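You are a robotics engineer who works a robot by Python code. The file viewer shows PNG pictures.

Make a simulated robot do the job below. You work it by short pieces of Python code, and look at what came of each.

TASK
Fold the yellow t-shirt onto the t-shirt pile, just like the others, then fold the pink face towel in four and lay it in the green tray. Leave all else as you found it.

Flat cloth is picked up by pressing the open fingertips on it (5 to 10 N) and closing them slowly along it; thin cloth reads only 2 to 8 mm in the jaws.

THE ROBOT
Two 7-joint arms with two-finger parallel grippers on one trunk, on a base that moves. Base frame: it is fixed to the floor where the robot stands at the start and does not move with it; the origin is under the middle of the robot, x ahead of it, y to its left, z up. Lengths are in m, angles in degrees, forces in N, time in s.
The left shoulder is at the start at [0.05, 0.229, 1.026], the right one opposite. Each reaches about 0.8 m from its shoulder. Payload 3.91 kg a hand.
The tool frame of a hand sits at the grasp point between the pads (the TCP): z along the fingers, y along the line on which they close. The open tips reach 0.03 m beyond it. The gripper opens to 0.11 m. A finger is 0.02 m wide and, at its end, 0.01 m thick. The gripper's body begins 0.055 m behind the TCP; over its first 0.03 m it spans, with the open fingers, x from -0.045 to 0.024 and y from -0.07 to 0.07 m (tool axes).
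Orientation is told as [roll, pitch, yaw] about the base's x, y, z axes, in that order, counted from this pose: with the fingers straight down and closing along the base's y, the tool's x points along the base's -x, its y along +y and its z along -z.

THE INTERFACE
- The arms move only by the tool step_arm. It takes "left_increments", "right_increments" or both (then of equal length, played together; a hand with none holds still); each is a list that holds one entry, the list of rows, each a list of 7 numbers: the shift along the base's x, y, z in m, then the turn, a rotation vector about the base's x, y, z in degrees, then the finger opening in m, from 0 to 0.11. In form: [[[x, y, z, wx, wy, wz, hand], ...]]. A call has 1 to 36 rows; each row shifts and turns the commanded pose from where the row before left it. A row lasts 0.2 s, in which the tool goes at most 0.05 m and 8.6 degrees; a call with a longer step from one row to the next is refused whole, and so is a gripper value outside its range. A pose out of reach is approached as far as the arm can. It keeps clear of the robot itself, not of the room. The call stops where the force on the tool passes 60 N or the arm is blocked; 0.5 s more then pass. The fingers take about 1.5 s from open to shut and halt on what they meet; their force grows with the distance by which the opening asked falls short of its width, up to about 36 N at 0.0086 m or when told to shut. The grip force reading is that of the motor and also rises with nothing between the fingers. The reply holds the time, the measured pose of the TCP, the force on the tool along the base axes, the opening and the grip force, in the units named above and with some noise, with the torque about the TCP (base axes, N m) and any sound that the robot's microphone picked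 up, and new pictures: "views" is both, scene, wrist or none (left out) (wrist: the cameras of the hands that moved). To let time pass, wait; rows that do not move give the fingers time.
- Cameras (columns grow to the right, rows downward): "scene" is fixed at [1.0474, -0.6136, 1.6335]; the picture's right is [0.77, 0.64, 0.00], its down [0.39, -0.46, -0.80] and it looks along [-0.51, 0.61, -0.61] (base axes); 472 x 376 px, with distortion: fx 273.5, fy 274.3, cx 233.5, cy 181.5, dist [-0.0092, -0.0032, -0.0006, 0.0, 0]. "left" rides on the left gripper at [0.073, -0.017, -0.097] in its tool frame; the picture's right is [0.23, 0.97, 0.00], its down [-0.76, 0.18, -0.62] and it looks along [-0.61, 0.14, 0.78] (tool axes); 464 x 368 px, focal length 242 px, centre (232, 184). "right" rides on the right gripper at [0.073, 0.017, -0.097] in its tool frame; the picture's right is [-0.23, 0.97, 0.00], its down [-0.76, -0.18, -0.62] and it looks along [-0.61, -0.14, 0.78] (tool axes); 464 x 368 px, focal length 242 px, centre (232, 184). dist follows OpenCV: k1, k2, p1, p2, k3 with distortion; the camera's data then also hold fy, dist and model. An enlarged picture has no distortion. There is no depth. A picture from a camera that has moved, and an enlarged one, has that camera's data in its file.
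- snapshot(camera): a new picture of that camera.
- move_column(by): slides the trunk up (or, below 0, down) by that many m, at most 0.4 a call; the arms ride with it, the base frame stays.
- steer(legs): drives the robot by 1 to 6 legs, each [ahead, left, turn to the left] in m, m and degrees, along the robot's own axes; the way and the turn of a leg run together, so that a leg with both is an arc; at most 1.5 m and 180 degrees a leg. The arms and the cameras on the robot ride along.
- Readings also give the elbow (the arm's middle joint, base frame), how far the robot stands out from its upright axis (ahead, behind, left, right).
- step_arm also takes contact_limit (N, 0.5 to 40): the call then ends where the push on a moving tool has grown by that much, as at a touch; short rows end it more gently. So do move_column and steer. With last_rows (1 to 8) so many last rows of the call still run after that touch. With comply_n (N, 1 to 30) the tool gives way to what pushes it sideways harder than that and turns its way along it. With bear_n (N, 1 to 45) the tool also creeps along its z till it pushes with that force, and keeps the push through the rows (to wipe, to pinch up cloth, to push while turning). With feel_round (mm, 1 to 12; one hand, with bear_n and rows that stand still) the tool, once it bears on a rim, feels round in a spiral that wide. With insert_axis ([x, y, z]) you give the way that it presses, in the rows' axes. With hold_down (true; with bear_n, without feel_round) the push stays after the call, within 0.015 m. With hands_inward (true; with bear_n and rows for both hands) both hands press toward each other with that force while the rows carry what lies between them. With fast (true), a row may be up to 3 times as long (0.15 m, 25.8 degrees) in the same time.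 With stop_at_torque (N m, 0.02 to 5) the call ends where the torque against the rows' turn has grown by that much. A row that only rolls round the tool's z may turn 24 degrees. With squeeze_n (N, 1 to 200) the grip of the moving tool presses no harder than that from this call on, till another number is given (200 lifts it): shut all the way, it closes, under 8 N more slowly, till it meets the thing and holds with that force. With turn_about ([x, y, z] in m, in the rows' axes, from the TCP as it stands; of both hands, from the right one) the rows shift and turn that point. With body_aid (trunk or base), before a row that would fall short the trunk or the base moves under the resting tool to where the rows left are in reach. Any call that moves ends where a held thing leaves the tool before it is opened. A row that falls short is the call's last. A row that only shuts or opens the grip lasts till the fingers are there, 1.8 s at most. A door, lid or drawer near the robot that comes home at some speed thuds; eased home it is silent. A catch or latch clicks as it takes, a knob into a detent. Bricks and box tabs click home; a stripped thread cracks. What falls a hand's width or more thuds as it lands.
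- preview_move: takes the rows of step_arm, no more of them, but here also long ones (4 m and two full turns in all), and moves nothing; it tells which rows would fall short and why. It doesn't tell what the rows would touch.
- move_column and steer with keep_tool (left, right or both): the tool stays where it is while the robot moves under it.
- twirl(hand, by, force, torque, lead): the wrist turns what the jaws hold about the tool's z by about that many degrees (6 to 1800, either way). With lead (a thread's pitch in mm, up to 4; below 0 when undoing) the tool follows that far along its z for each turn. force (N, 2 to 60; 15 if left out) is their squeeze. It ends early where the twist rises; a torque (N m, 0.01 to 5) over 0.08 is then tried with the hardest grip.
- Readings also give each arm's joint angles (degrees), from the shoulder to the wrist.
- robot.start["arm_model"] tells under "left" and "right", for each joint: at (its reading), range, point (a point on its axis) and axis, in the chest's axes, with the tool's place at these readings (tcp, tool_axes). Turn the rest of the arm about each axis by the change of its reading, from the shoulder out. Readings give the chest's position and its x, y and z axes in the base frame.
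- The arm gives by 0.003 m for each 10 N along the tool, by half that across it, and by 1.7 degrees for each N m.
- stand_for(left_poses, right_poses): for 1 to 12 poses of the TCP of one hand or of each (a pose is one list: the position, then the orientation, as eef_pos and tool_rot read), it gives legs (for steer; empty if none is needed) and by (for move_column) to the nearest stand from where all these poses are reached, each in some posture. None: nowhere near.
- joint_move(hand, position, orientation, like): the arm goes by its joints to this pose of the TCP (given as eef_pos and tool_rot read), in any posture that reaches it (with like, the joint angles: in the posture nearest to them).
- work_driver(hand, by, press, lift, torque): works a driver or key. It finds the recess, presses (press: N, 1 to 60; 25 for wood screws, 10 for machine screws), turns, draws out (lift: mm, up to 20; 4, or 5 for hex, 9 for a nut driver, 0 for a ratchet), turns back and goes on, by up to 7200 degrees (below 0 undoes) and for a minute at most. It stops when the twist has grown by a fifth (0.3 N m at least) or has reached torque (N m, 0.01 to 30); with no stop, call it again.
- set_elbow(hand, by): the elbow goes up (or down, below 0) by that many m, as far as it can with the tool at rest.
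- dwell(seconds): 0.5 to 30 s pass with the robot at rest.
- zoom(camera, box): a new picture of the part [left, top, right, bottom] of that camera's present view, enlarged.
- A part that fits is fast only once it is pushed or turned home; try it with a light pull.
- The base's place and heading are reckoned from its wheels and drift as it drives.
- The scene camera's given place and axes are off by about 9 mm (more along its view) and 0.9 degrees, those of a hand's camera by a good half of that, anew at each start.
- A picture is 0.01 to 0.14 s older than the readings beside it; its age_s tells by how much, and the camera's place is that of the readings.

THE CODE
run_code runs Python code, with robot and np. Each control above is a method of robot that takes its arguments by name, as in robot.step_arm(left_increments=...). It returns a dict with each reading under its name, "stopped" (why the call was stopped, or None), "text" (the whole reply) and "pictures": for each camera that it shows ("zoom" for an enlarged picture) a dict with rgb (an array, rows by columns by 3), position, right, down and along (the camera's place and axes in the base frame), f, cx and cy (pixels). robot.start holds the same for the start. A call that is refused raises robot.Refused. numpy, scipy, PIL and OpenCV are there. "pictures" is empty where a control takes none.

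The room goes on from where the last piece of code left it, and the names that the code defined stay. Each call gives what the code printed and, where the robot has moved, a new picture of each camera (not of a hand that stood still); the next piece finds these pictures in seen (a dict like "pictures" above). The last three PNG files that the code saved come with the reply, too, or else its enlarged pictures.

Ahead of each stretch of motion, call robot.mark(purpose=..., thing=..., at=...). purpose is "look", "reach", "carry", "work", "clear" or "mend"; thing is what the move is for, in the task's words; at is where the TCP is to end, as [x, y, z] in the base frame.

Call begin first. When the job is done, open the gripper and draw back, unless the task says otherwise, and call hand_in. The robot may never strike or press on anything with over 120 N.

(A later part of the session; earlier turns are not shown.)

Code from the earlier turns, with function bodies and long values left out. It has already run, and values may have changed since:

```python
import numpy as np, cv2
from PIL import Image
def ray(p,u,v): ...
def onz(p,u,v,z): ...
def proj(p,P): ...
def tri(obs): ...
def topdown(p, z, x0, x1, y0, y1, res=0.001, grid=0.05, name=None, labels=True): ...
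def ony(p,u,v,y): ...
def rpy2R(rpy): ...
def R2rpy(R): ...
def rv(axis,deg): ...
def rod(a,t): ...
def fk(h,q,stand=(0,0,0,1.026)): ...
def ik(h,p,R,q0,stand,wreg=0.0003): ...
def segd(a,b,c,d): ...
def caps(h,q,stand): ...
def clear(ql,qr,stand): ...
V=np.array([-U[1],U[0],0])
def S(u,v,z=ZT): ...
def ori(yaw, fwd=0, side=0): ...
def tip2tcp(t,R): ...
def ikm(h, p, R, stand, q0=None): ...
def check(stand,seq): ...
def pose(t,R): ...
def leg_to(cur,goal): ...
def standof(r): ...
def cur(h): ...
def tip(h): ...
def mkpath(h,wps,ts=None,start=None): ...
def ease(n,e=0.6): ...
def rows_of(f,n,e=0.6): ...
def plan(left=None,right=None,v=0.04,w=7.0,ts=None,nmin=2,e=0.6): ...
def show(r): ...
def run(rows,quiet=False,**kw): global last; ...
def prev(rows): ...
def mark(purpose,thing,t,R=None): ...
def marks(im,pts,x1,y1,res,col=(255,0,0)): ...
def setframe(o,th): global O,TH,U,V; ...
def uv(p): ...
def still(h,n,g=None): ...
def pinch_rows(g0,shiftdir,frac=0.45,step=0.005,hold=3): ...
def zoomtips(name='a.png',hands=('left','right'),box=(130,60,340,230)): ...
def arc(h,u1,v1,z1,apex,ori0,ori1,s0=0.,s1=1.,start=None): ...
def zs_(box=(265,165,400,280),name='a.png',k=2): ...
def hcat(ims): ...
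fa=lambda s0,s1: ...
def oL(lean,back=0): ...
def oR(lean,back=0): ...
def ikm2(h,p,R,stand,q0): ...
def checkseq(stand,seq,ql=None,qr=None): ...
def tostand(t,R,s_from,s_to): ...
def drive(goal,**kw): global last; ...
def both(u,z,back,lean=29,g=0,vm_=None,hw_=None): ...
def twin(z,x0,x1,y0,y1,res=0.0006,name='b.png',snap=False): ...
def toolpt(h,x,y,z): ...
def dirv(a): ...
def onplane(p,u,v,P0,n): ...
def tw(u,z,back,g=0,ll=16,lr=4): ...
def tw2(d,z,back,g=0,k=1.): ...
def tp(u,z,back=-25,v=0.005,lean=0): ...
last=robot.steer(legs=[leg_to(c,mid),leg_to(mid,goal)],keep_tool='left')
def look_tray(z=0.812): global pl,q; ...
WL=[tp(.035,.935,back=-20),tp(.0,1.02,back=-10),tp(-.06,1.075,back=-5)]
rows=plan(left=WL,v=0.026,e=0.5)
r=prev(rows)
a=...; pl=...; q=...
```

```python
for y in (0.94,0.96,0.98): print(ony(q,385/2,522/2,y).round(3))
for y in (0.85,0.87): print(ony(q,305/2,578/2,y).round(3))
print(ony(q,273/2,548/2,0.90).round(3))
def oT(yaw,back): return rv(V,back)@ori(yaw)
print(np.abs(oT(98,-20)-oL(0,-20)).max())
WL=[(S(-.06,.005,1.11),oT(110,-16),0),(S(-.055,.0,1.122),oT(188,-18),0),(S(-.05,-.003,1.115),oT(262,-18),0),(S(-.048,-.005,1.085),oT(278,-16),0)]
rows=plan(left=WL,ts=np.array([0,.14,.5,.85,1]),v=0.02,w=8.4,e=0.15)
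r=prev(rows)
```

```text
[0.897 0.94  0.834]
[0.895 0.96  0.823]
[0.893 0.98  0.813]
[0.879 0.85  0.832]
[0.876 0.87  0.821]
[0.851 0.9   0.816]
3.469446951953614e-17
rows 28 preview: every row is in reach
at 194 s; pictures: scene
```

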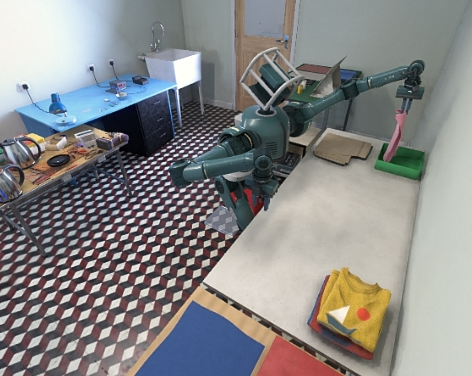

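```python
WL=[(S(-.06,.005,1.11),oT(110,-16),0),(S(-.06,.0,1.122),oT(188,-18),0),(S(-.062,-.003,1.115),oT(262,-18),0),(S(-.063,-.005,1.08),oT(278,-16),0)]
rows=plan(left=WL,ts=np.array([0,.14,.5,.85,1]),v=0.02,w=8.4,e=0.15)
r=prev(rows)
if 'every row' in r['text']:
    mark('mend','pink face towel',*WL[-1][:2])
    run(rows,views='both')
    q=zs_((365,100,440,180))
    pl=last['pictures']['left']
    a=topdown(pl,0.82,0.78,1.1,0.74,1.08,res=0.0005,grid=0.02); marks(a,[tip('left')],1.1,1.08,0.0005); Image.fromarray(a).save('b.png')
```

```text
rows 28 preview: every row is in reach
left tip [0.8757 0.9089 1.0788] rot [15.8, 0.1, -81.8] F [-0.2, 0.0, -0.1] open 0.0058 grip 22.1 q [142, 66, -114, 65, -86, 105, 102] elb [0.56, 0.9, 1.14]
right tip [0.6162 0.04   0.9303] rot [0.3, -0.3, -83.2] F [-0.3, -0.2, -0.3] open 0.04 grip 0.2 q [131, 80, -108, 124, -72, 104, -60] elb [0.37, -0.12, 1.07]
['clock: 201.3', "left joints allow a turn about the tool's z of: [270.0, -70.0]", 'chest position: [0.3431, 0.424, 1.0268]', 'stops so far: 1']
at 201 s; pictures: scene, left, a.png, b.png
```

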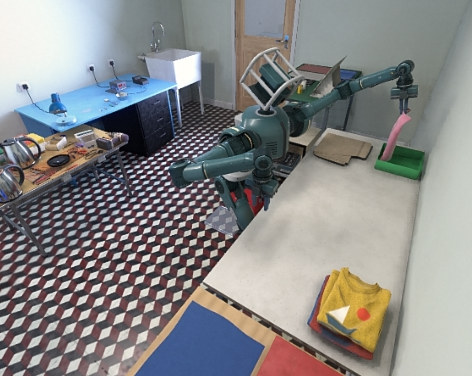

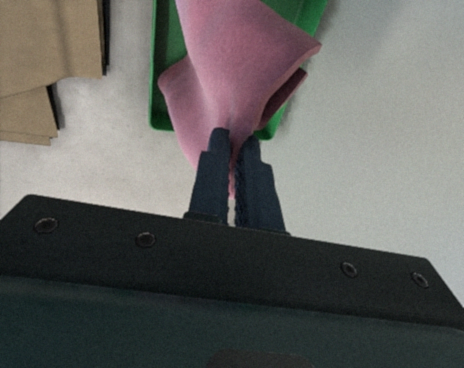

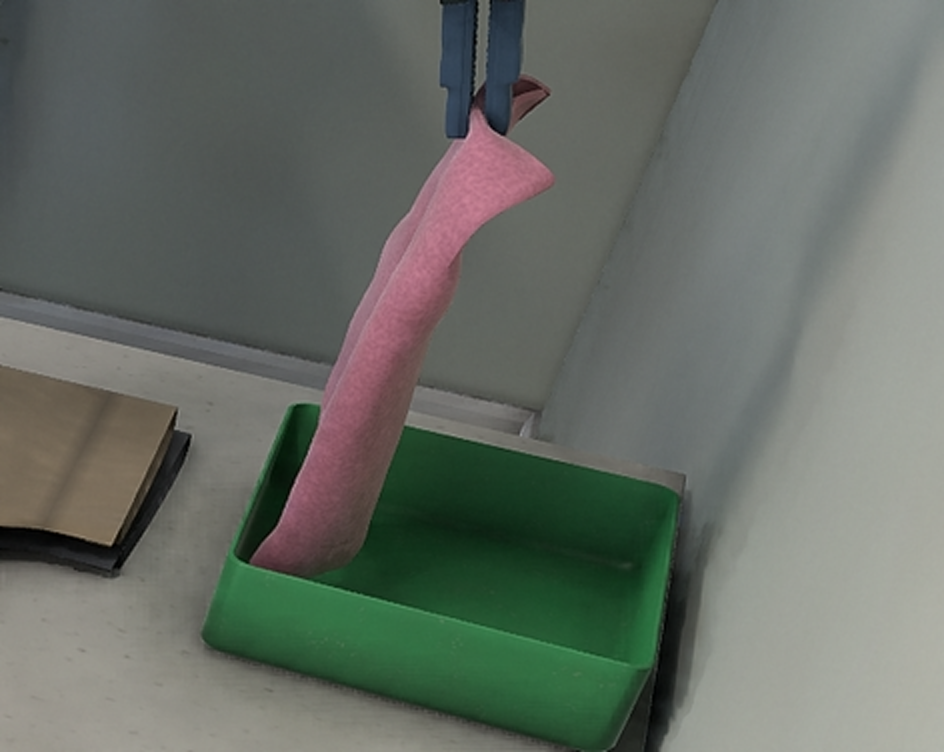

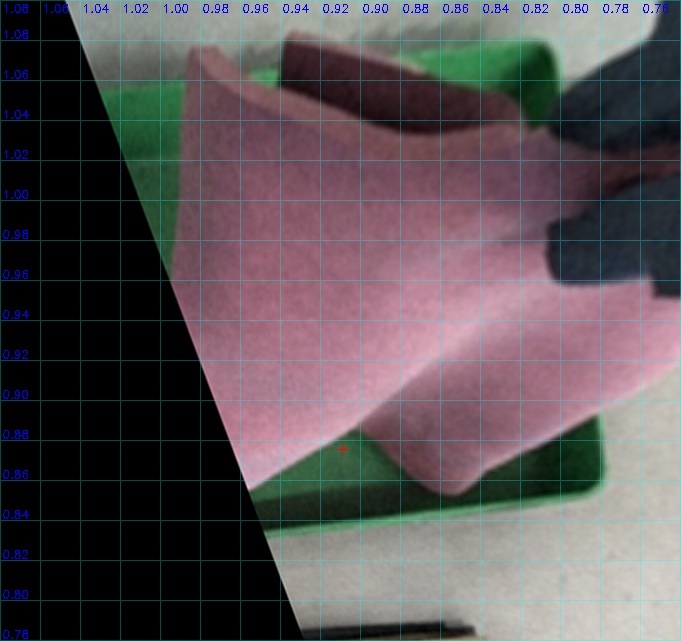

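```python
a=robot.zoom(camera='left',box=[185,40,335,190])['pictures']['zoom']
Image.fromarray(cv2.resize(a['rgb'],None,fx=2,fy=2,interpolation=cv2.INTER_CUBIC)).save('b.png')
q=zs_((393,102,417,126),'a.png')
```

```text
at 203 s; pictures: b.png, a.png
```

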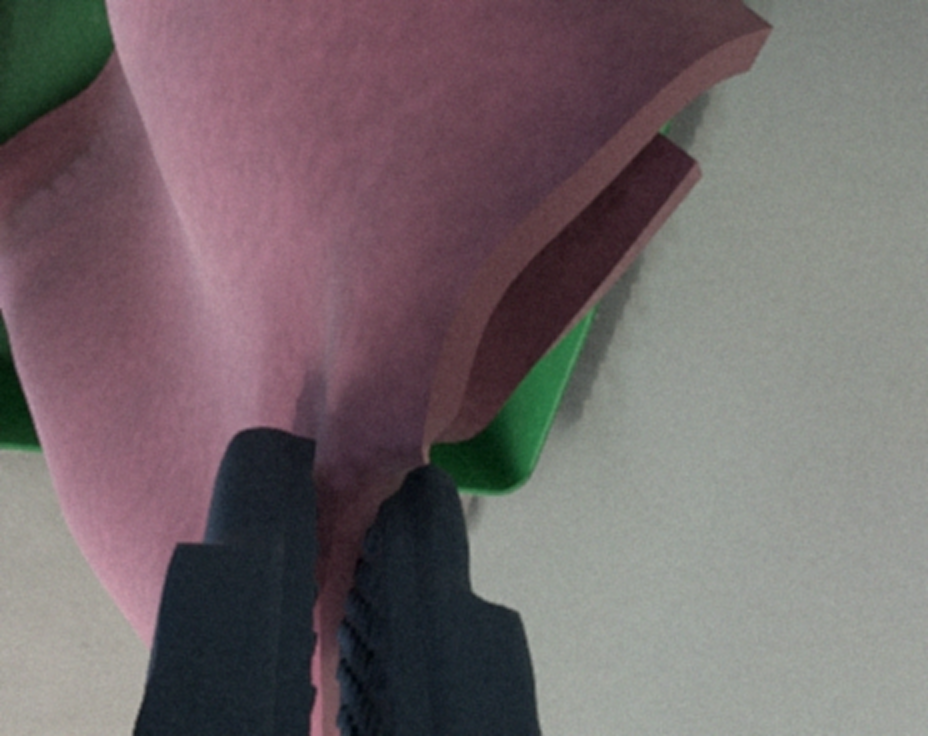

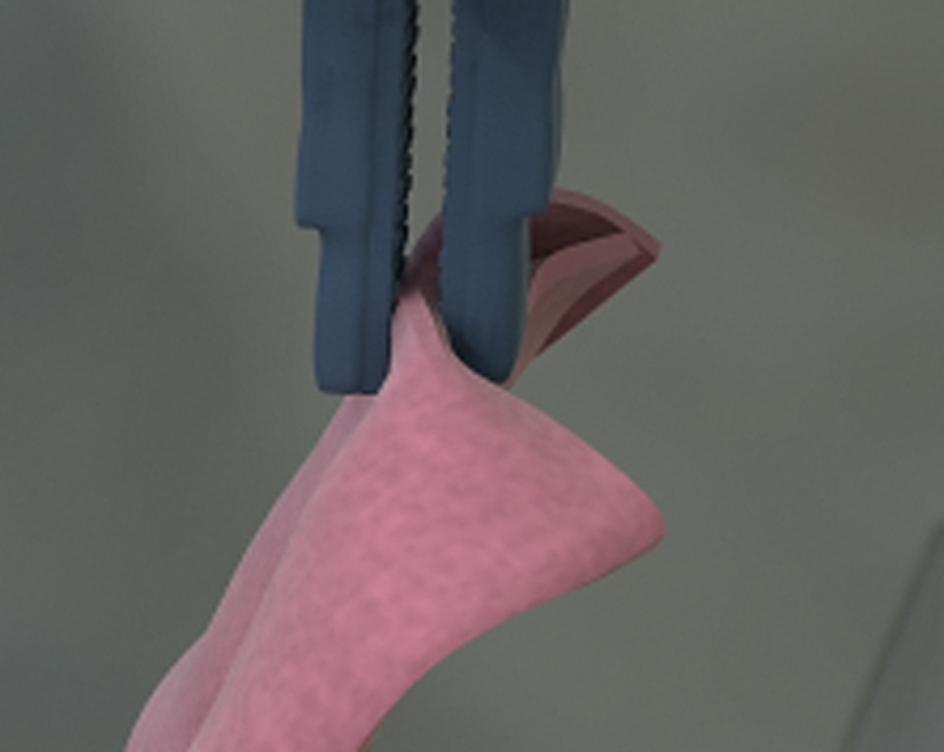

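```python
def tq(u,z,back=-22,v=-0.003,g=0): return (S(u,v,z),oT(278,back),g)
WL=[tq(-.045,1.058,-14),tq(.0,1.03,-14),tq(.04,.985,-18),tq(.058,.945,-22)]
rows=plan(left=WL,v=0.018,e=0.4)
r=prev(rows)
if 'every row' in r['text']:
    mark('work','pink face towel',*WL[-1][:2])
    run(rows,views='both')
    q=zs_((372,120,432,185))
    pl=last['pictures']['left']
    a=topdown(pl,0.812,0.78,1.1,0.74,1.08,res=0.0005,grid=0.02); marks(a,[tip('left')],1.1,1.08,0.0005); Image.fromarray(a).save('b.png')
```

```text
rows 13 preview: every row is in reach
left tip [0.995  0.9265 0.9447] rot [21.8, 0.0, -82.2] F [0.1, 0.3, -0.5] open 0.0058 grip 21.8 q [118, 59, -115, 48, -80, 77, 94] elb [0.62, 0.87, 1.1]
right tip [0.6162 0.04   0.9303] rot [0.3, -0.3, -83.2] F [-0.2, -0.2, -0.1] open 0.04 grip 0.1 q [131, 80, -108, 124, -72, 104, -60] elb [0.37, -0.12, 1.07]
['clock: 205.9', "left joints allow a turn about the tool's z of: [260.0, -80.0]", 'chest position: [0.3431, 0.4239, 1.0268]', 'stops so far: 1']
at 206 s; pictures: scene, left, a.png, b.png
```

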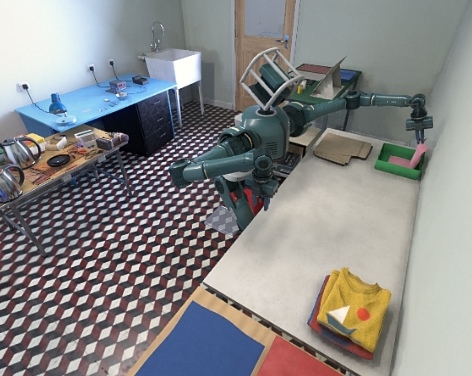

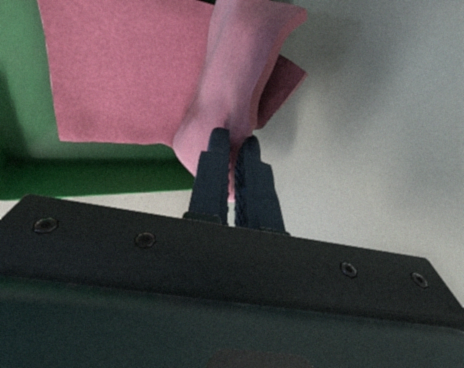

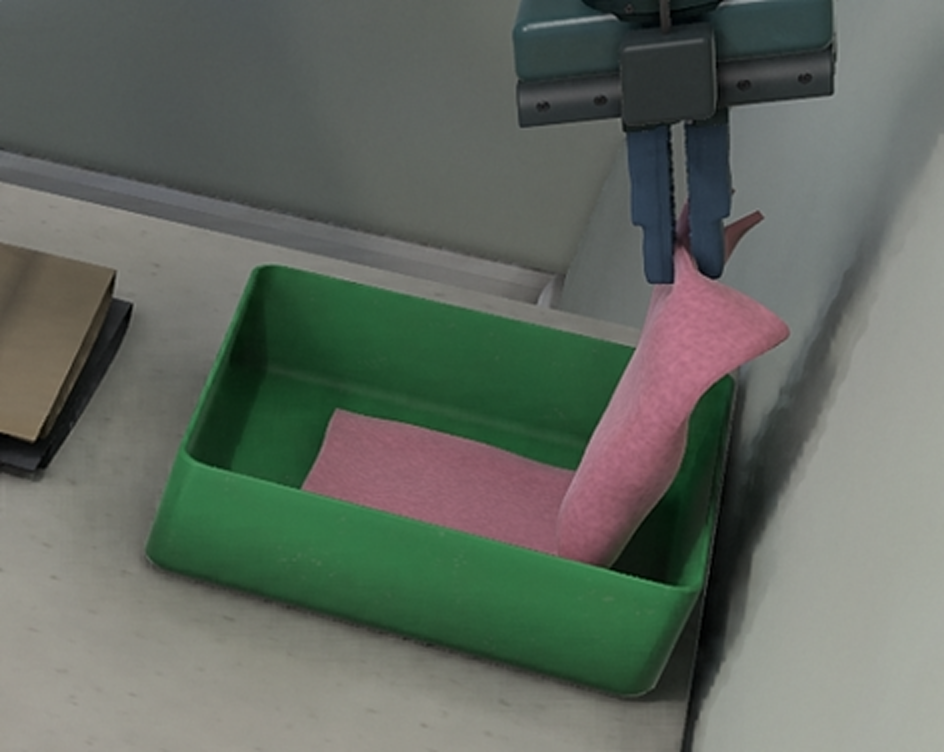

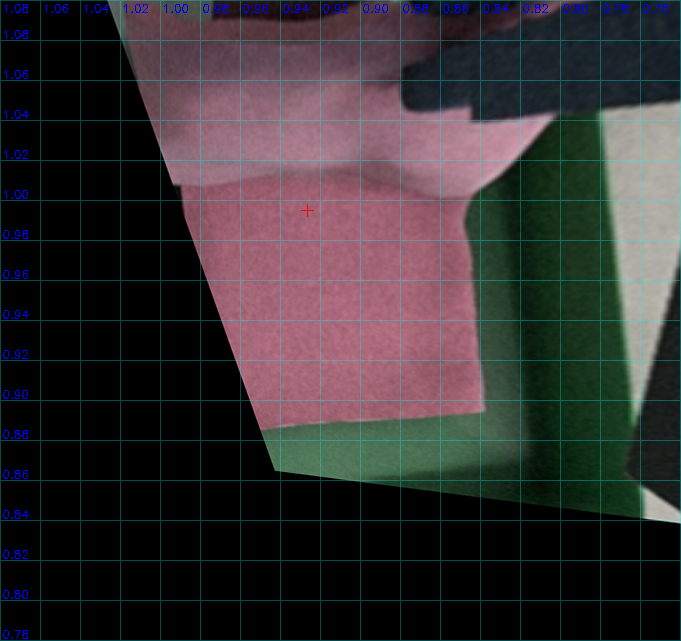

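```python
def tq(u,z,back=-22,v=-0.008,g=0): return (S(u,v,z),oT(275.5,back),g)
WL=[tq(.04,.918,-26,v=-.006),tq(.007,.892,-29),tq(-.022,.861,-30)]
rows=plan(left=WL,v=0.014,e=0.4)
r=prev(rows)
if 'every row' in r['text']:
    mark('work','pink face towel',*tq(-.047,.832,-28)[:2])
    run(rows,views='both'); look_tray(0.815)
```

```text
rows 11 preview: every row is in reach
left tip [0.9159 0.9115 0.8619] rot [30.3, 1.1, -84.0] F [-0.6, 0.6, -0.1] open 0.0054 grip 21.4 q [120, 86, -117, 91, -99, 64, 111] elb [0.51, 0.94, 1.04]
right tip [0.6162 0.04   0.9303] rot [0.3, -0.3, -83.2] F [-0.3, -0.1, -0.2] open 0.04 grip 0.1 q [131, 80, -108, 124, -72, 104, -60] elb [0.37, -0.12, 1.07]
['clock: 208.6', "left joints allow a turn about the tool's z of: [280.0, -60.0]", 'chest position: [0.3431, 0.424, 1.0268]', 'stops so far: 1']
at 209 s; pictures: scene, left, a.png, b.png
```

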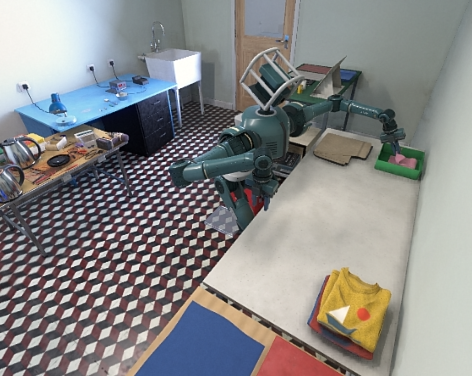

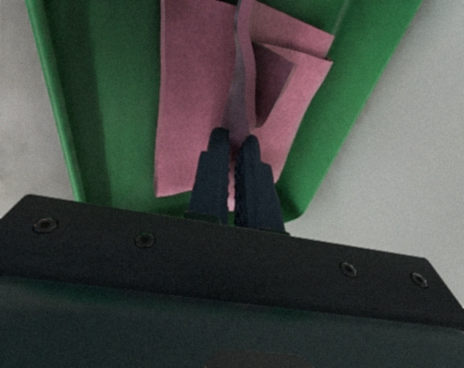

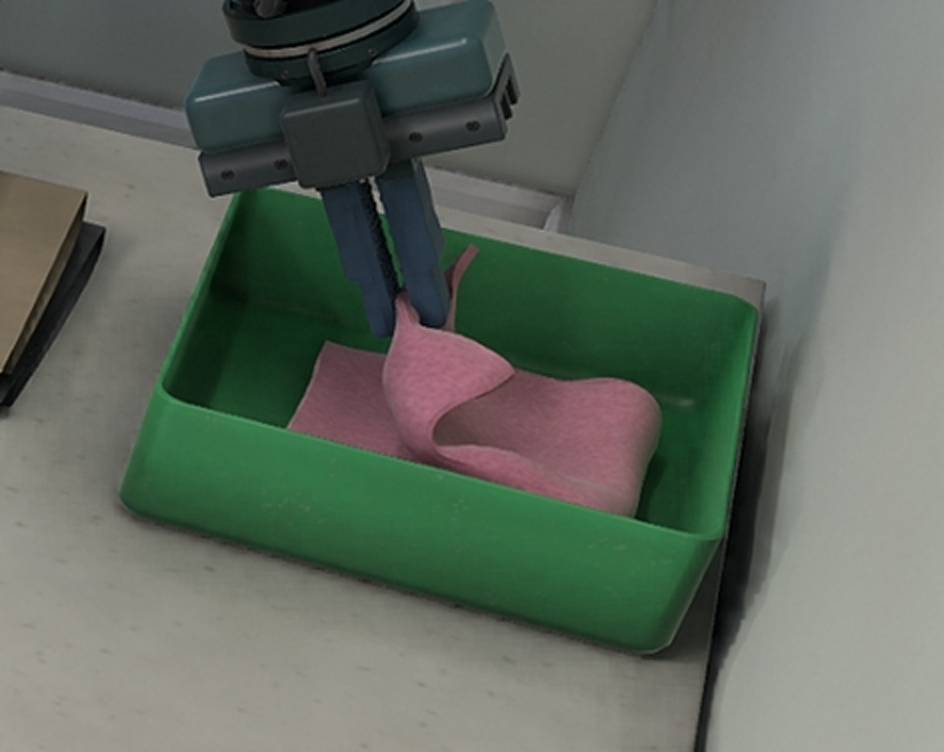

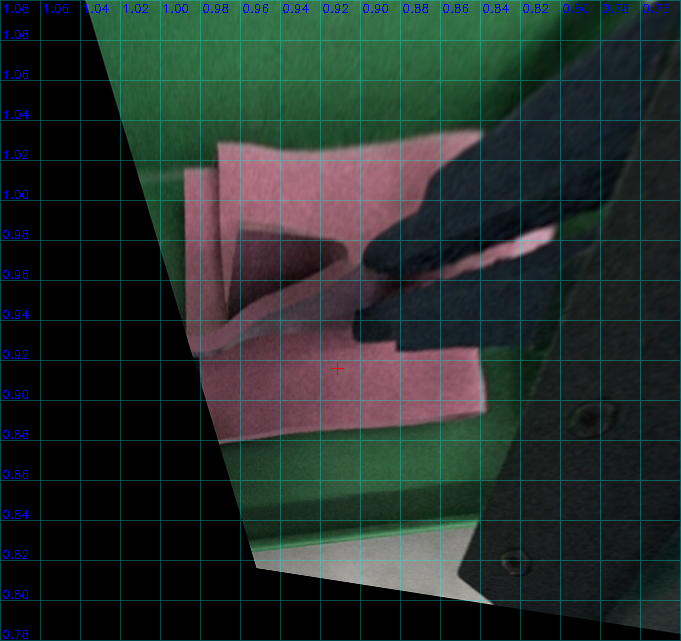

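```python
WL=[tq(-.04,.848,-32,v=-.008),tq(-.052,.833,-33,v=-.008)]
rows=plan(left=WL,v=0.01,e=0.4)
r=prev(rows)
if 'every row' in r['text']:
    run(rows,contact_limit=4,views='both'); look_tray(0.822)
```

```text
rows 6 preview: every row is in reach
left tip [0.8872 0.9064 0.8329] rot [33.0, 1.3, -84.2] F [-0.6, 0.4, 0.0] open 0.0058 grip 22.3 q [117, 93, -118, 100, -106, 60, 115] elb [0.47, 0.95, 1.02]
right tip [0.6162 0.04   0.9302] rot [0.3, -0.3, -83.2] F [-0.3, -0.1, -0.3] open 0.04 grip 0.2 q [131, 80, -108, 124, -72, 104, -60] elb [0.37, -0.12, 1.07]
['clock: 210.8', "left joints allow a turn about the tool's z of: [280.0, -50.0]", 'chest position: [0.3432, 0.4239, 1.0268]', 'stops so far: 1']
at 211 s; pictures: scene, left, a.png, b.png
```

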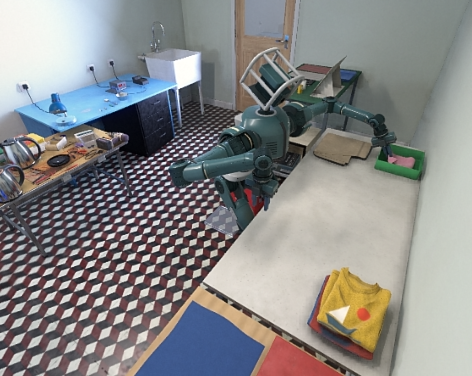

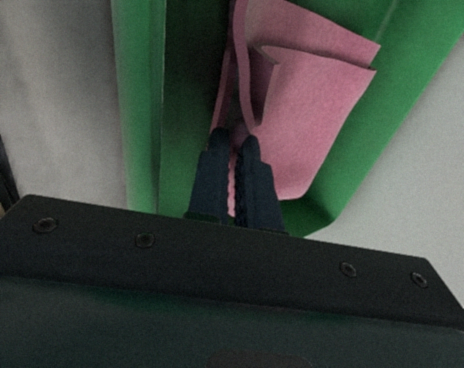

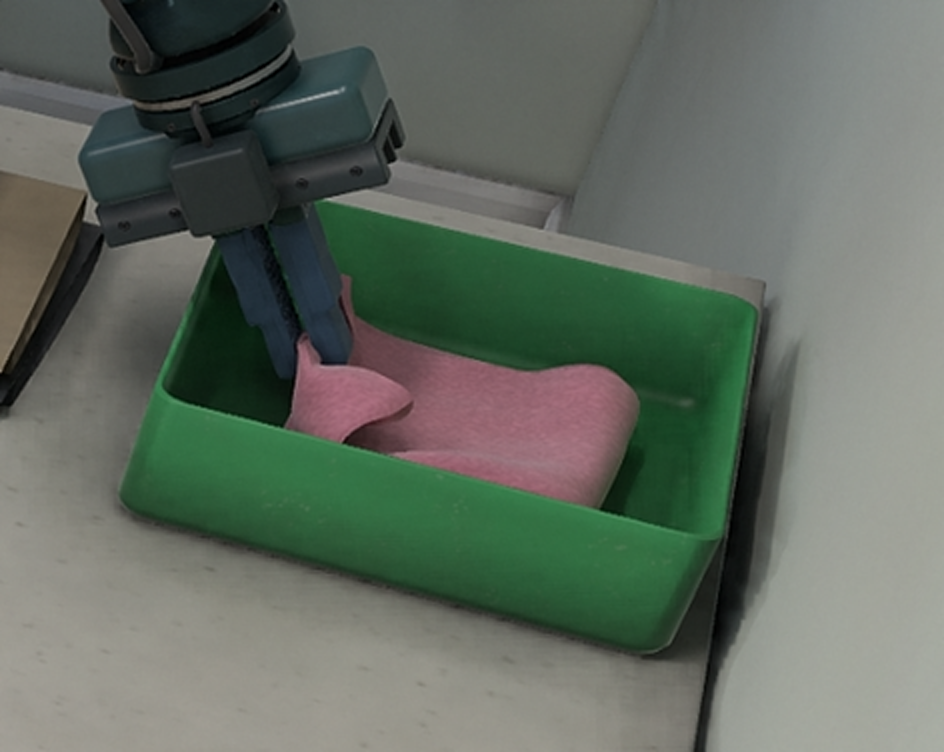

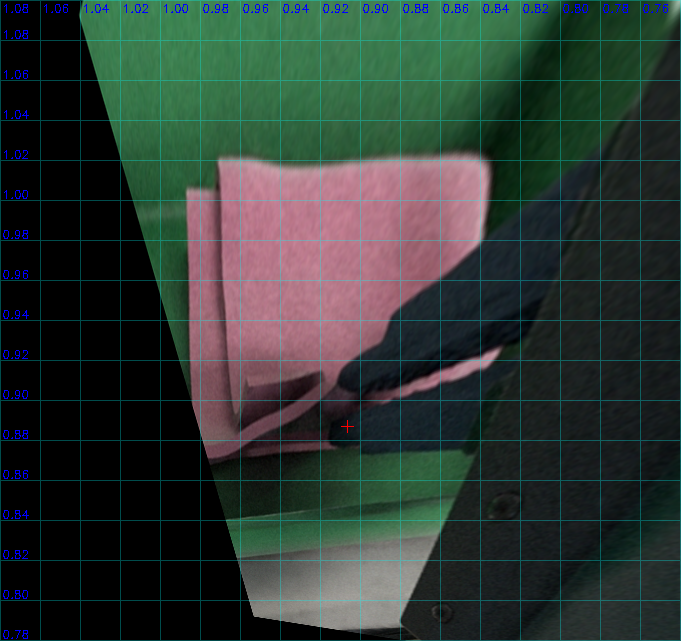

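```python
WL=[tq(-.049,.835,-26,g=0.014),tq(-.048,.838,-16,g=0.03)]
rows=plan(left=WL,ts=np.array([0,.45,1]),w=4,nmin=6,e=0.1)
mark('clear','pink face towel',*WL[-1][:2])
run(rows,views='both'); look_tray(0.822)
```

```text
left tip [0.8898 0.9074 0.8378] rot [16.0, 0.8, -84.3] F [-0.3, 0.0, -0.1] open 0.0299 grip 0.0 q [120, 81, -121, 84, -91, 74, 107] elb [0.53, 0.93, 1.05]
right tip [0.6162 0.04   0.9302] rot [0.3, -0.3, -83.2] F [-0.3, -0.2, -0.1] open 0.04 grip 0.0 q [131, 80, -108, 124, -72, 104, -60] elb [0.37, -0.12, 1.07]
['clock: 212.4', "left joints allow a turn about the tool's z of: [280.0, -60.0]", 'chest position: [0.343, 0.4239, 1.0275]', 'stops so far: 1']
at 212 s; pictures: scene, left, a.png, b.png
```

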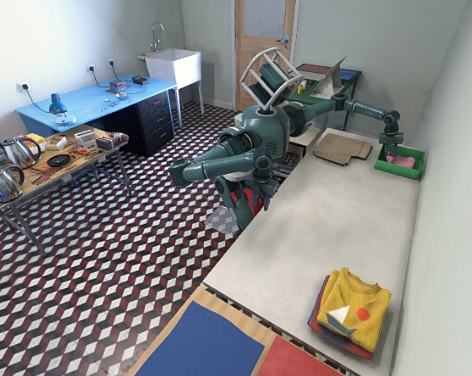

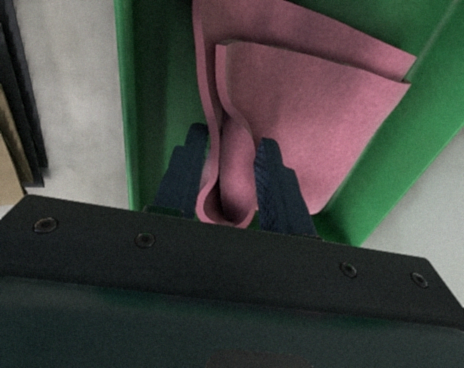

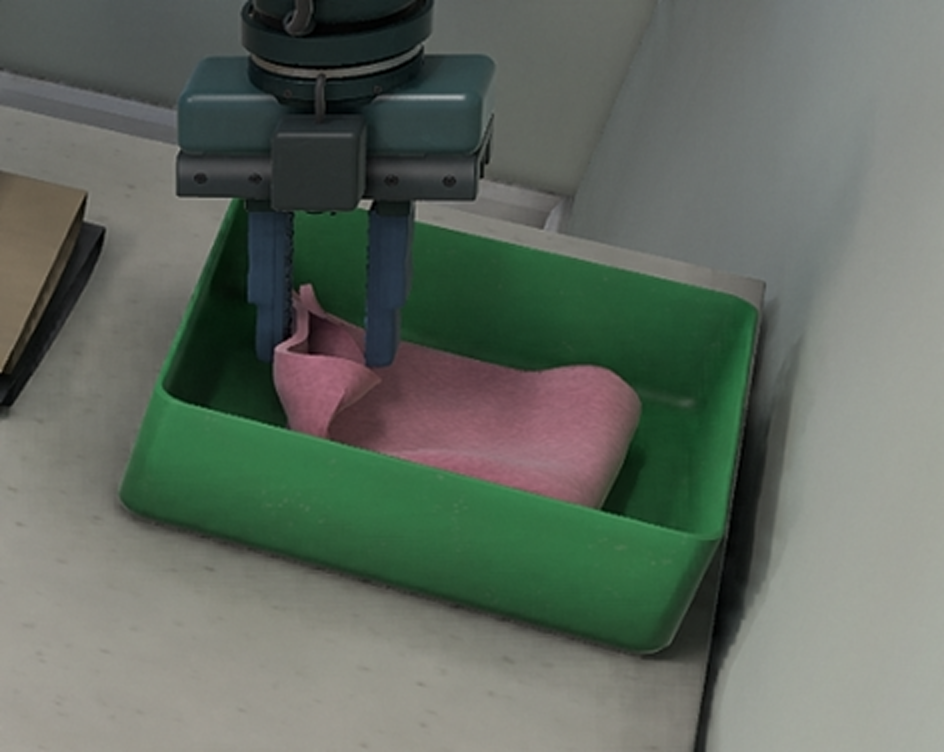

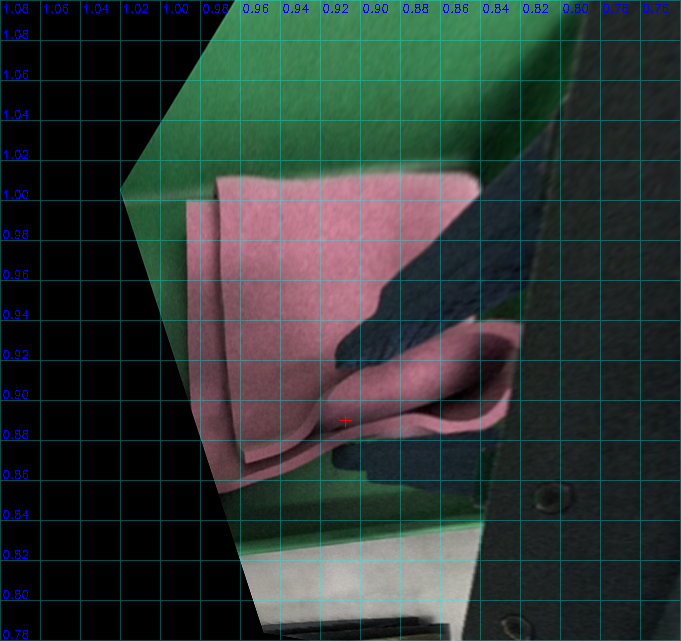

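```python
WL=[tq(-.053,.858,-13,g=0.034),tq(-.06,.89,-12,g=0.034)]
rows=plan(left=WL,v=0.014,e=0.3)
mark('clear','pink face towel',*WL[-1][:2])
run(rows,views='both'); look_tray(0.822)
```

```text
left tip [0.8791 0.9061 0.8903] rot [11.9, 0.7, -84.4] F [0.1, 0.2, 0.1] open 0.0346 grip 0.1 q [124, 78, -117, 81, -88, 86, 105] elb [0.54, 0.93, 1.06]
right tip [0.6161 0.0399 0.9302] rot [0.3, -0.3, -83.2] F [-0.3, -0.3, 0.0] open 0.04 grip 0.0 q [131, 80, -108, 124, -72, 104, -60] elb [0.37, -0.12, 1.07]
['clock: 213.9', "left joints allow a turn about the tool's z of: [270.0, -60.0]", 'chest position: [0.3431, 0.4239, 1.0274]', 'stops so far: 1']
at 214 s; pictures: scene, left, a.png, b.png
```

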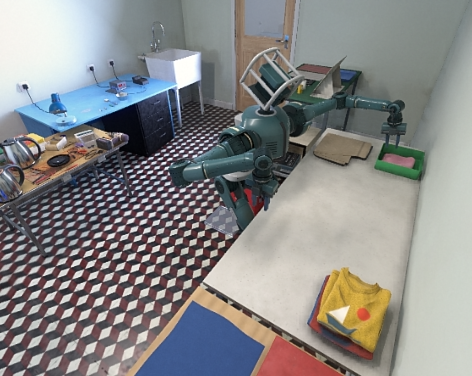

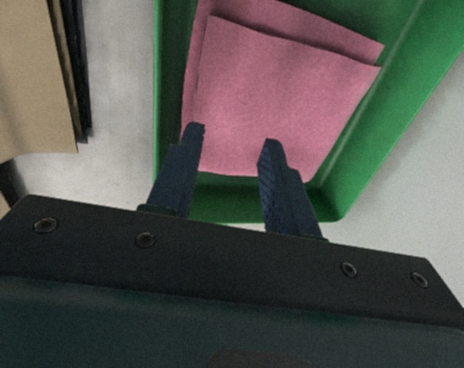

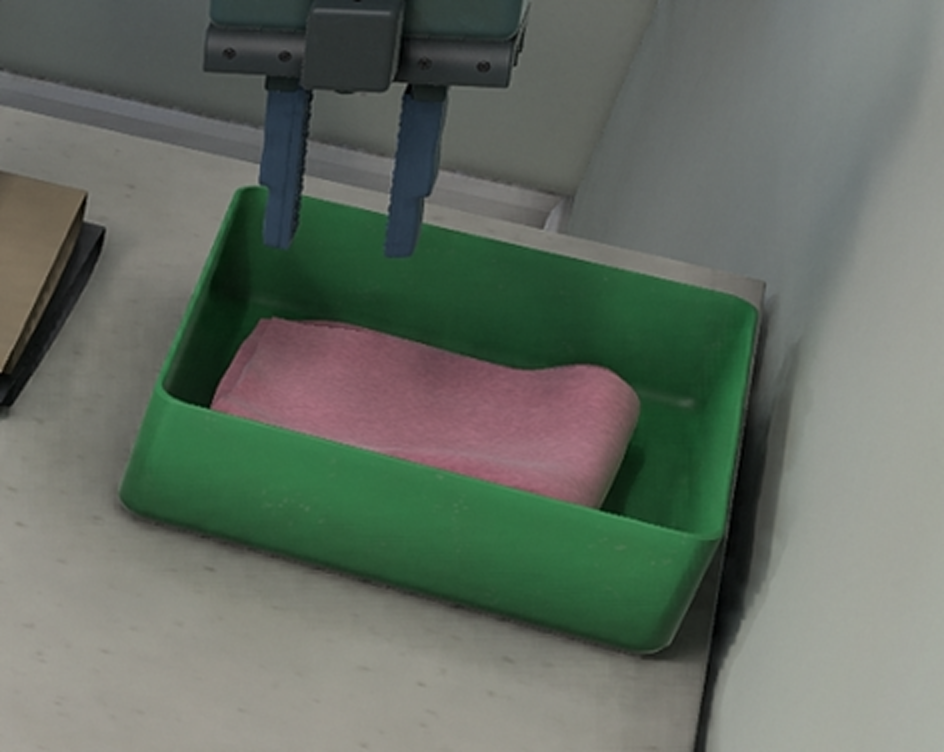

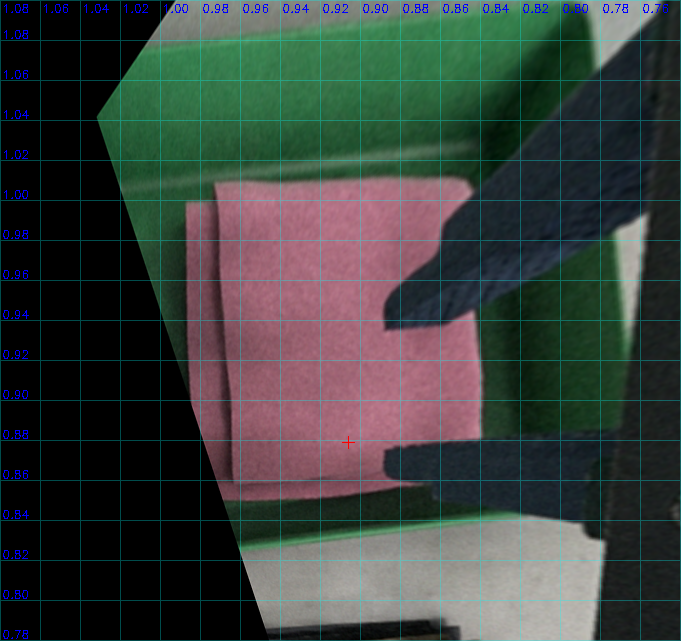

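```python
RG=ori(185,0,0)
pG=np.array([0.8675,0.912,0.84])
rows=plan(left=[(np.array([0.874,0.909,0.875]),ori(215,0,0),0.04),(pG,RG,0.042)],ts=np.array([0,.65,1]),v=0.015,w=8.4,e=0.2)
r=prev(rows)
if 'every row' in r['text']:
    mark('mend','pink face towel',np.array([0.8675,0.912,0.81]),RG)
    run(rows,views='both')
    q=zs_((372,128,432,188))
    pl=last['pictures']['left']
    a=topdown(pl,0.815,0.80,0.98,0.80,1.03,res=0.0003,grid=0.01); marks(a,[tip('left')],0.98,1.03,0.0003); Image.fromarray(a).save('b.png')
```

```text
rows 13 preview: every row is in reach
left tip [0.8678 0.9124 0.8392] rot [-0.1, -0.4, -175.2] F [0.0, 0.1, -0.1] open 0.0403 grip 0.2 q [116, 73, -119, 71, -82, 88, 9] elb [0.57, 0.92, 1.07]
right tip [0.6162 0.0399 0.9302] rot [0.3, -0.3, -83.2] F [-0.4, -0.1, -0.1] open 0.04 grip 0.0 q [131, 80, -108, 124, -72, 104, -60] elb [0.37, -0.12, 1.07]
['clock: 216.9', "left joints allow a turn about the tool's z of: [180.0, -160.0]", 'chest position: [0.343, 0.4237, 1.0276]', 'stops so far: 1']
at 217 s; pictures: scene, left, a.png, b.png
```

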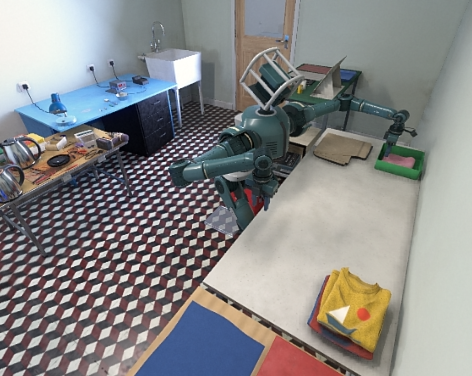

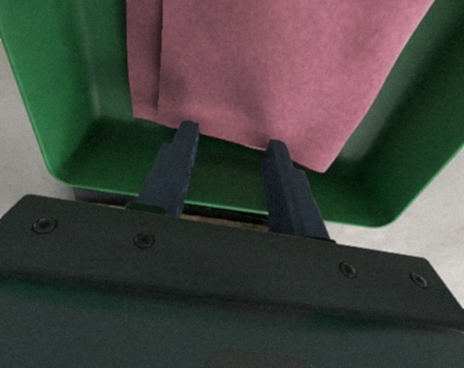

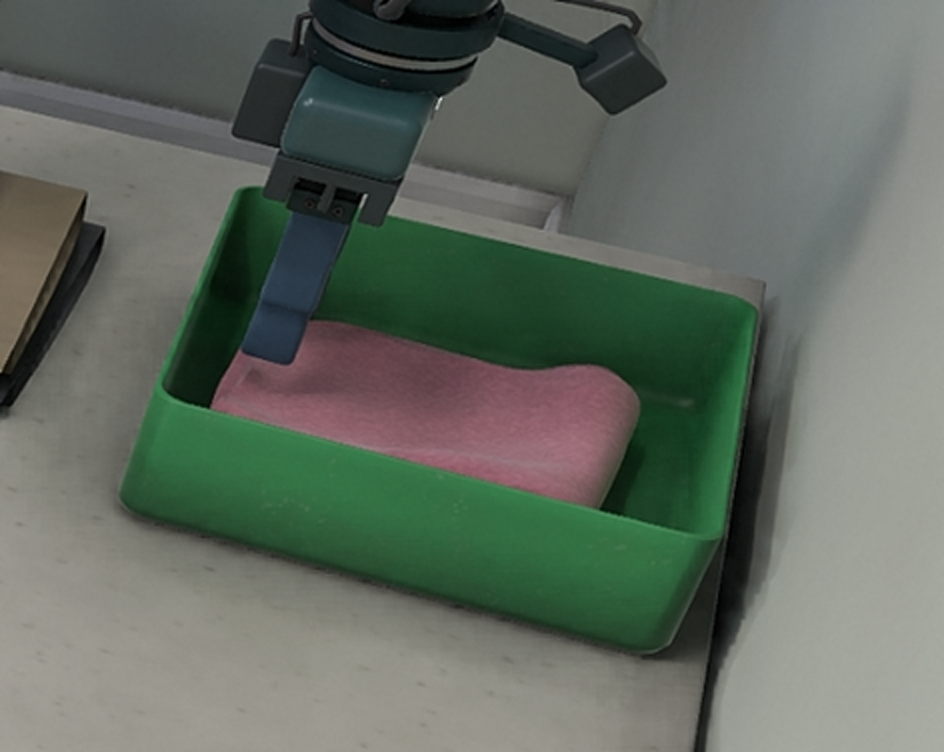

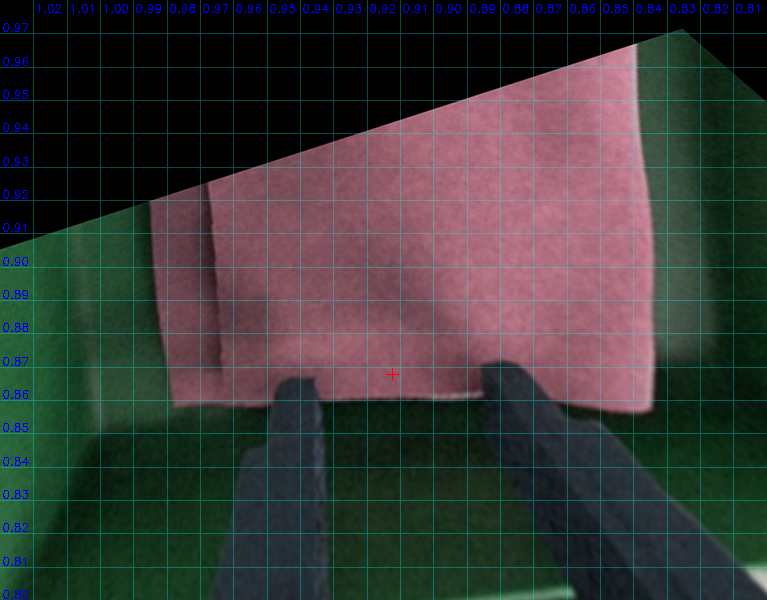

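```python
rows=plan(left=[(np.array([0.8668,0.911,0.8125]),RG,0.04)],v=0.012)
run(rows,contact_limit=5,views='none')
run({'left':still('left',4)},bear_n=6,views='none')
zoomtips('b.png',hands=('left',),box=(110,20,370,220))
if 0.798<tip('left')[2]<0.812:
    run({'left':pinch_rows(0.04,V,frac=0.0,step=0.0067)},bear_n=6,views='both')
    zoomtips('c.png',hands=('left',),box=(110,20,370,220))
    q=zs_((372,128,432,188))
```

```text
left tip [0.8662 0.9111 0.8131] rot [0.3, -0.1, -175.1] F [0.2, -0.1, 0.8] open 0.0403 grip 0.1 q [113, 73, -120, 72, -81, 84, 10] elb [0.57, 0.92, 1.06]
right tip [0.6162 0.04   0.9303] rot [0.3, -0.3, -83.2] F [-0.5, -0.1, 0.0] open 0.04 grip 0.0 q [131, 80, -108, 124, -72, 104, -60] elb [0.37, -0.12, 1.07]
['clock: 218.3', "left joints allow a turn about the tool's z of: [180.0, -160.0]", 'chest position: [0.3429, 0.4237, 1.0276]', 'stops so far: 1']
left tip [0.8666 0.9109 0.8091] rot [0.3, 0.1, -175.1] F [0.0, 0.4, 3.8] open 0.0403 grip 0.3 q [112, 73, -120, 72, -81, 84, 10] elb [0.57, 0.92, 1.06]
right tip [0.616  0.0398 0.9302] rot [0.3, -0.3, -83.2] F [-0.5, -0.1, -0.1] open 0.04 grip 0.0 q [131, 80, -108, 124, -72, 104, -60] elb [0.37, -0.12, 1.07]
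['clock: 219.5', "left joints allow a turn about the tool's z of: [180.0, -160.0]", 'chest position: [0.3427, 0.4235, 1.0276]', 'stops so far: 1']
left tip [0.8668 0.9103 0.8082] rot [0.3, 0.2, -174.9] F [-0.9, -1.0, 5.8] open 0.0079 grip 28.1 q [112, 73, -120, 72, -81, 84, 10] elb [0.57, 0.92, 1.06]
right tip [0.6158 0.0396 0.9302] rot [0.4, -0.2, -83.2] F [-0.5, -0.2, -0.1] open 0.04 grip 0.0 q [131, 80, -108, 124, -72, 104, -60] elb [0.37, -0.12, 1.07]
['clock: 221.6', "left joints allow a turn about the tool's z of: [180.0, -160.0]", 'chest position: [0.3425, 0.4233, 1.0276]', 'stops so far: 1']
at 222 s; pictures: scene, left, b.png, c.png, a.png
```

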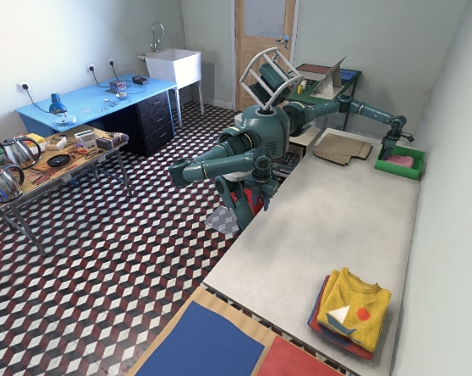

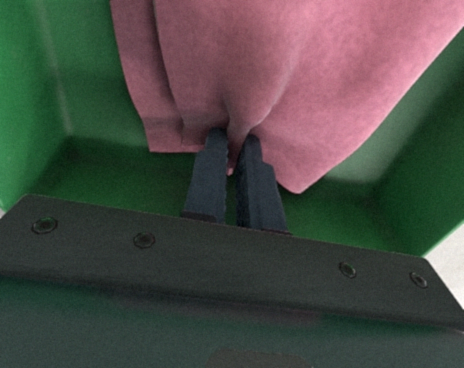

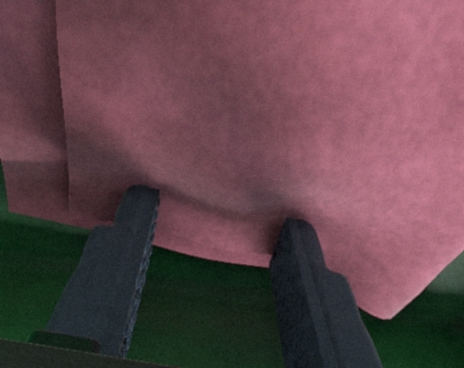

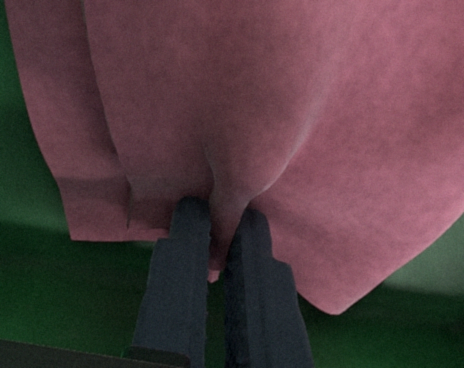

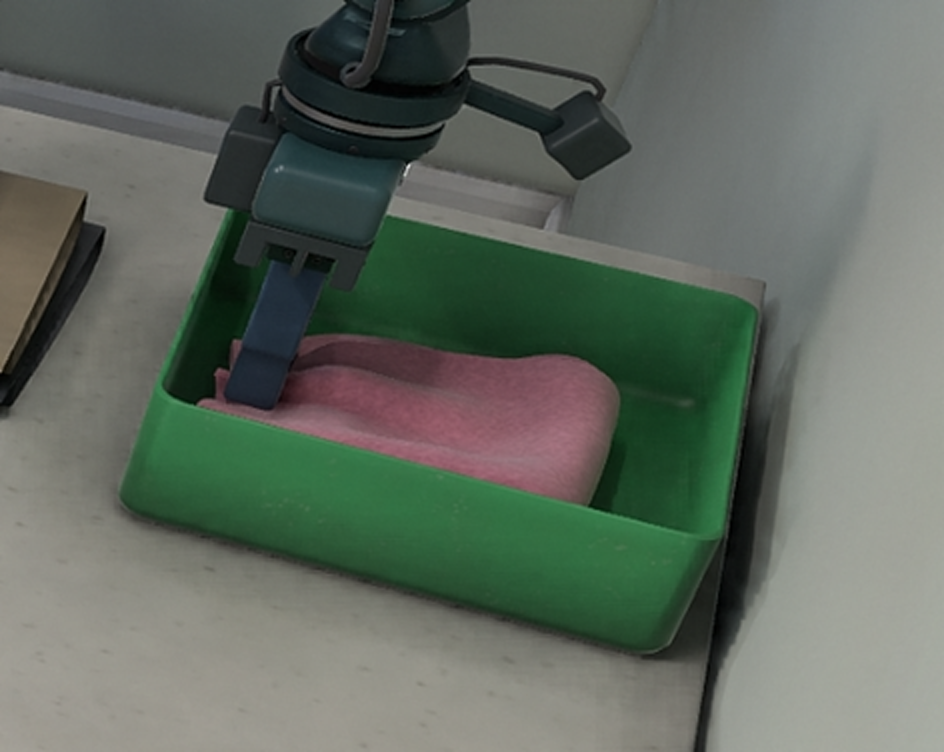

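```python
rows=plan(left=[(np.array([0.875,0.9115,0.835]),RG,0),(np.array([0.912,0.914,0.862]),ori(185,-8,0),0)],v=0.012,e=0.4)
r=prev(rows)
run(rows,views='both')
q=zs_((372,128,432,188))
pl=last['pictures']['left']
a=topdown(pl,0.812,0.80,1.04,0.80,1.03,res=0.0004,grid=0.01); marks(a,[tip('left')],1.04,1.03,0.0004); Image.fromarray(a).save('b.png')
```

```text
rows 7 preview: every row is in reach
left tip [0.9114 0.9148 0.8594] rot [-0.1, 7.8, -174.8] F [0.0, 0.0, 0.0] open 0.0076 grip 27.6 q [114, 70, -116, 67, -83, 83, 8] elb [0.58, 0.91, 1.07]
right tip [0.6162 0.04   0.9303] rot [0.3, -0.3, -83.2] F [-0.5, -0.1, 0.1] open 0.04 grip 0.0 q [131, 80, -108, 124, -72, 104, -60] elb [0.37, -0.12, 1.07]
['clock: 223.4', "left joints allow a turn about the tool's z of: [180.0, -160.0]", 'chest position: [0.3429, 0.4238, 1.0276]', 'stops so far: 1']
at 224 s; pictures: scene, left, a.png, b.png
```

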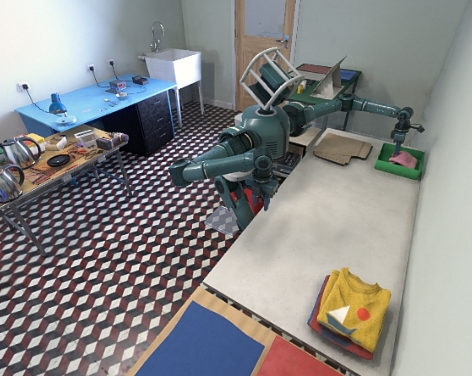

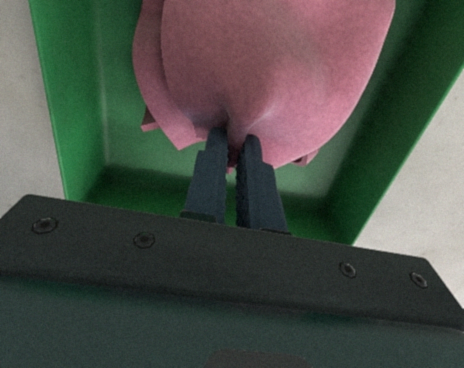

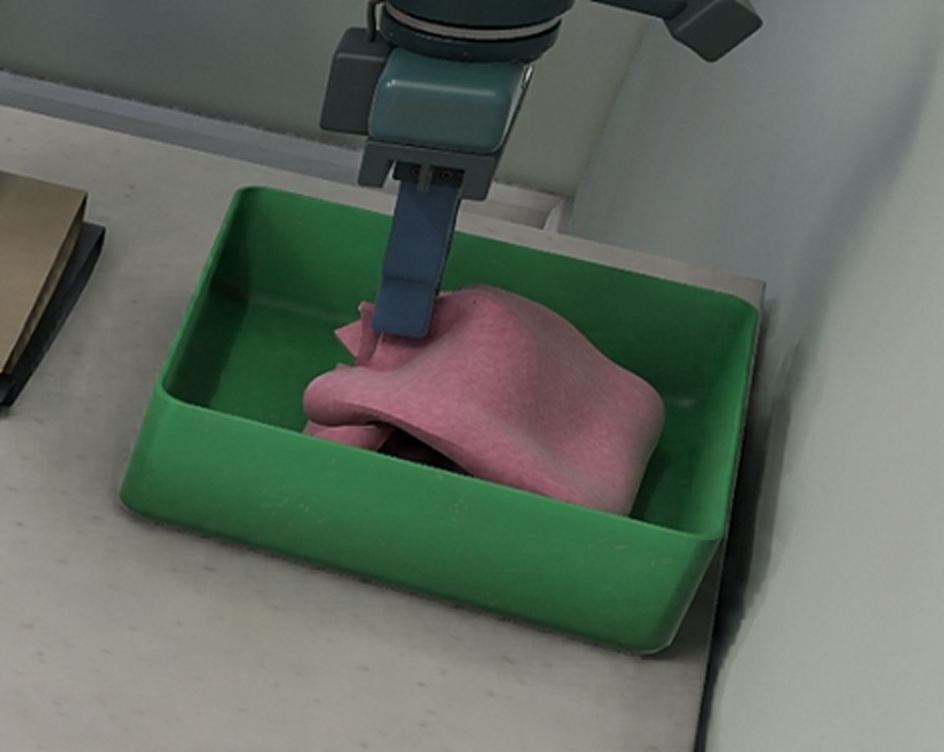

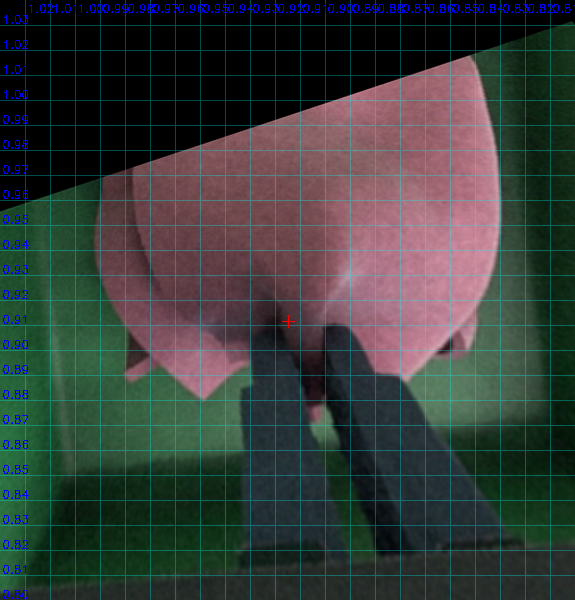

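```python
rows=plan(left=[(np.array([0.914,0.9155,0.826]),ori(185,-3,0),0)],v=0.012,e=0.4)
run(rows,contact_limit=3,views='both')
q=zs_((372,128,432,188))
pl=last['pictures']['left']
a=topdown(pl,0.815,0.80,1.04,0.80,1.03,res=0.0004,grid=0.02); marks(a,[tip('left')],1.04,1.03,0.0004); Image.fromarray(a).save('b.png')
```

```text
left tip [0.914  0.9148 0.826 ] rot [-0.1, 3.6, -174.9] F [0.2, -0.4, 1.7] open 0.0076 grip 27.9 q [108, 66, -116, 61, -80, 82, 6] elb [0.6, 0.9, 1.06]
right tip [0.6161 0.0399 0.9303] rot [0.3, -0.3, -83.2] F [-0.5, -0.1, 0.0] open 0.04 grip 0.1 q [131, 80, -108, 124, -72, 104, -60] elb [0.37, -0.12, 1.07]
['clock: 225.3', "left joints allow a turn about the tool's z of: [170.0, -170.0]", 'chest position: [0.3428, 0.4236, 1.0276]', 'stops so far: 1']
at 225 s; pictures: scene, left, a.png, b.png
```

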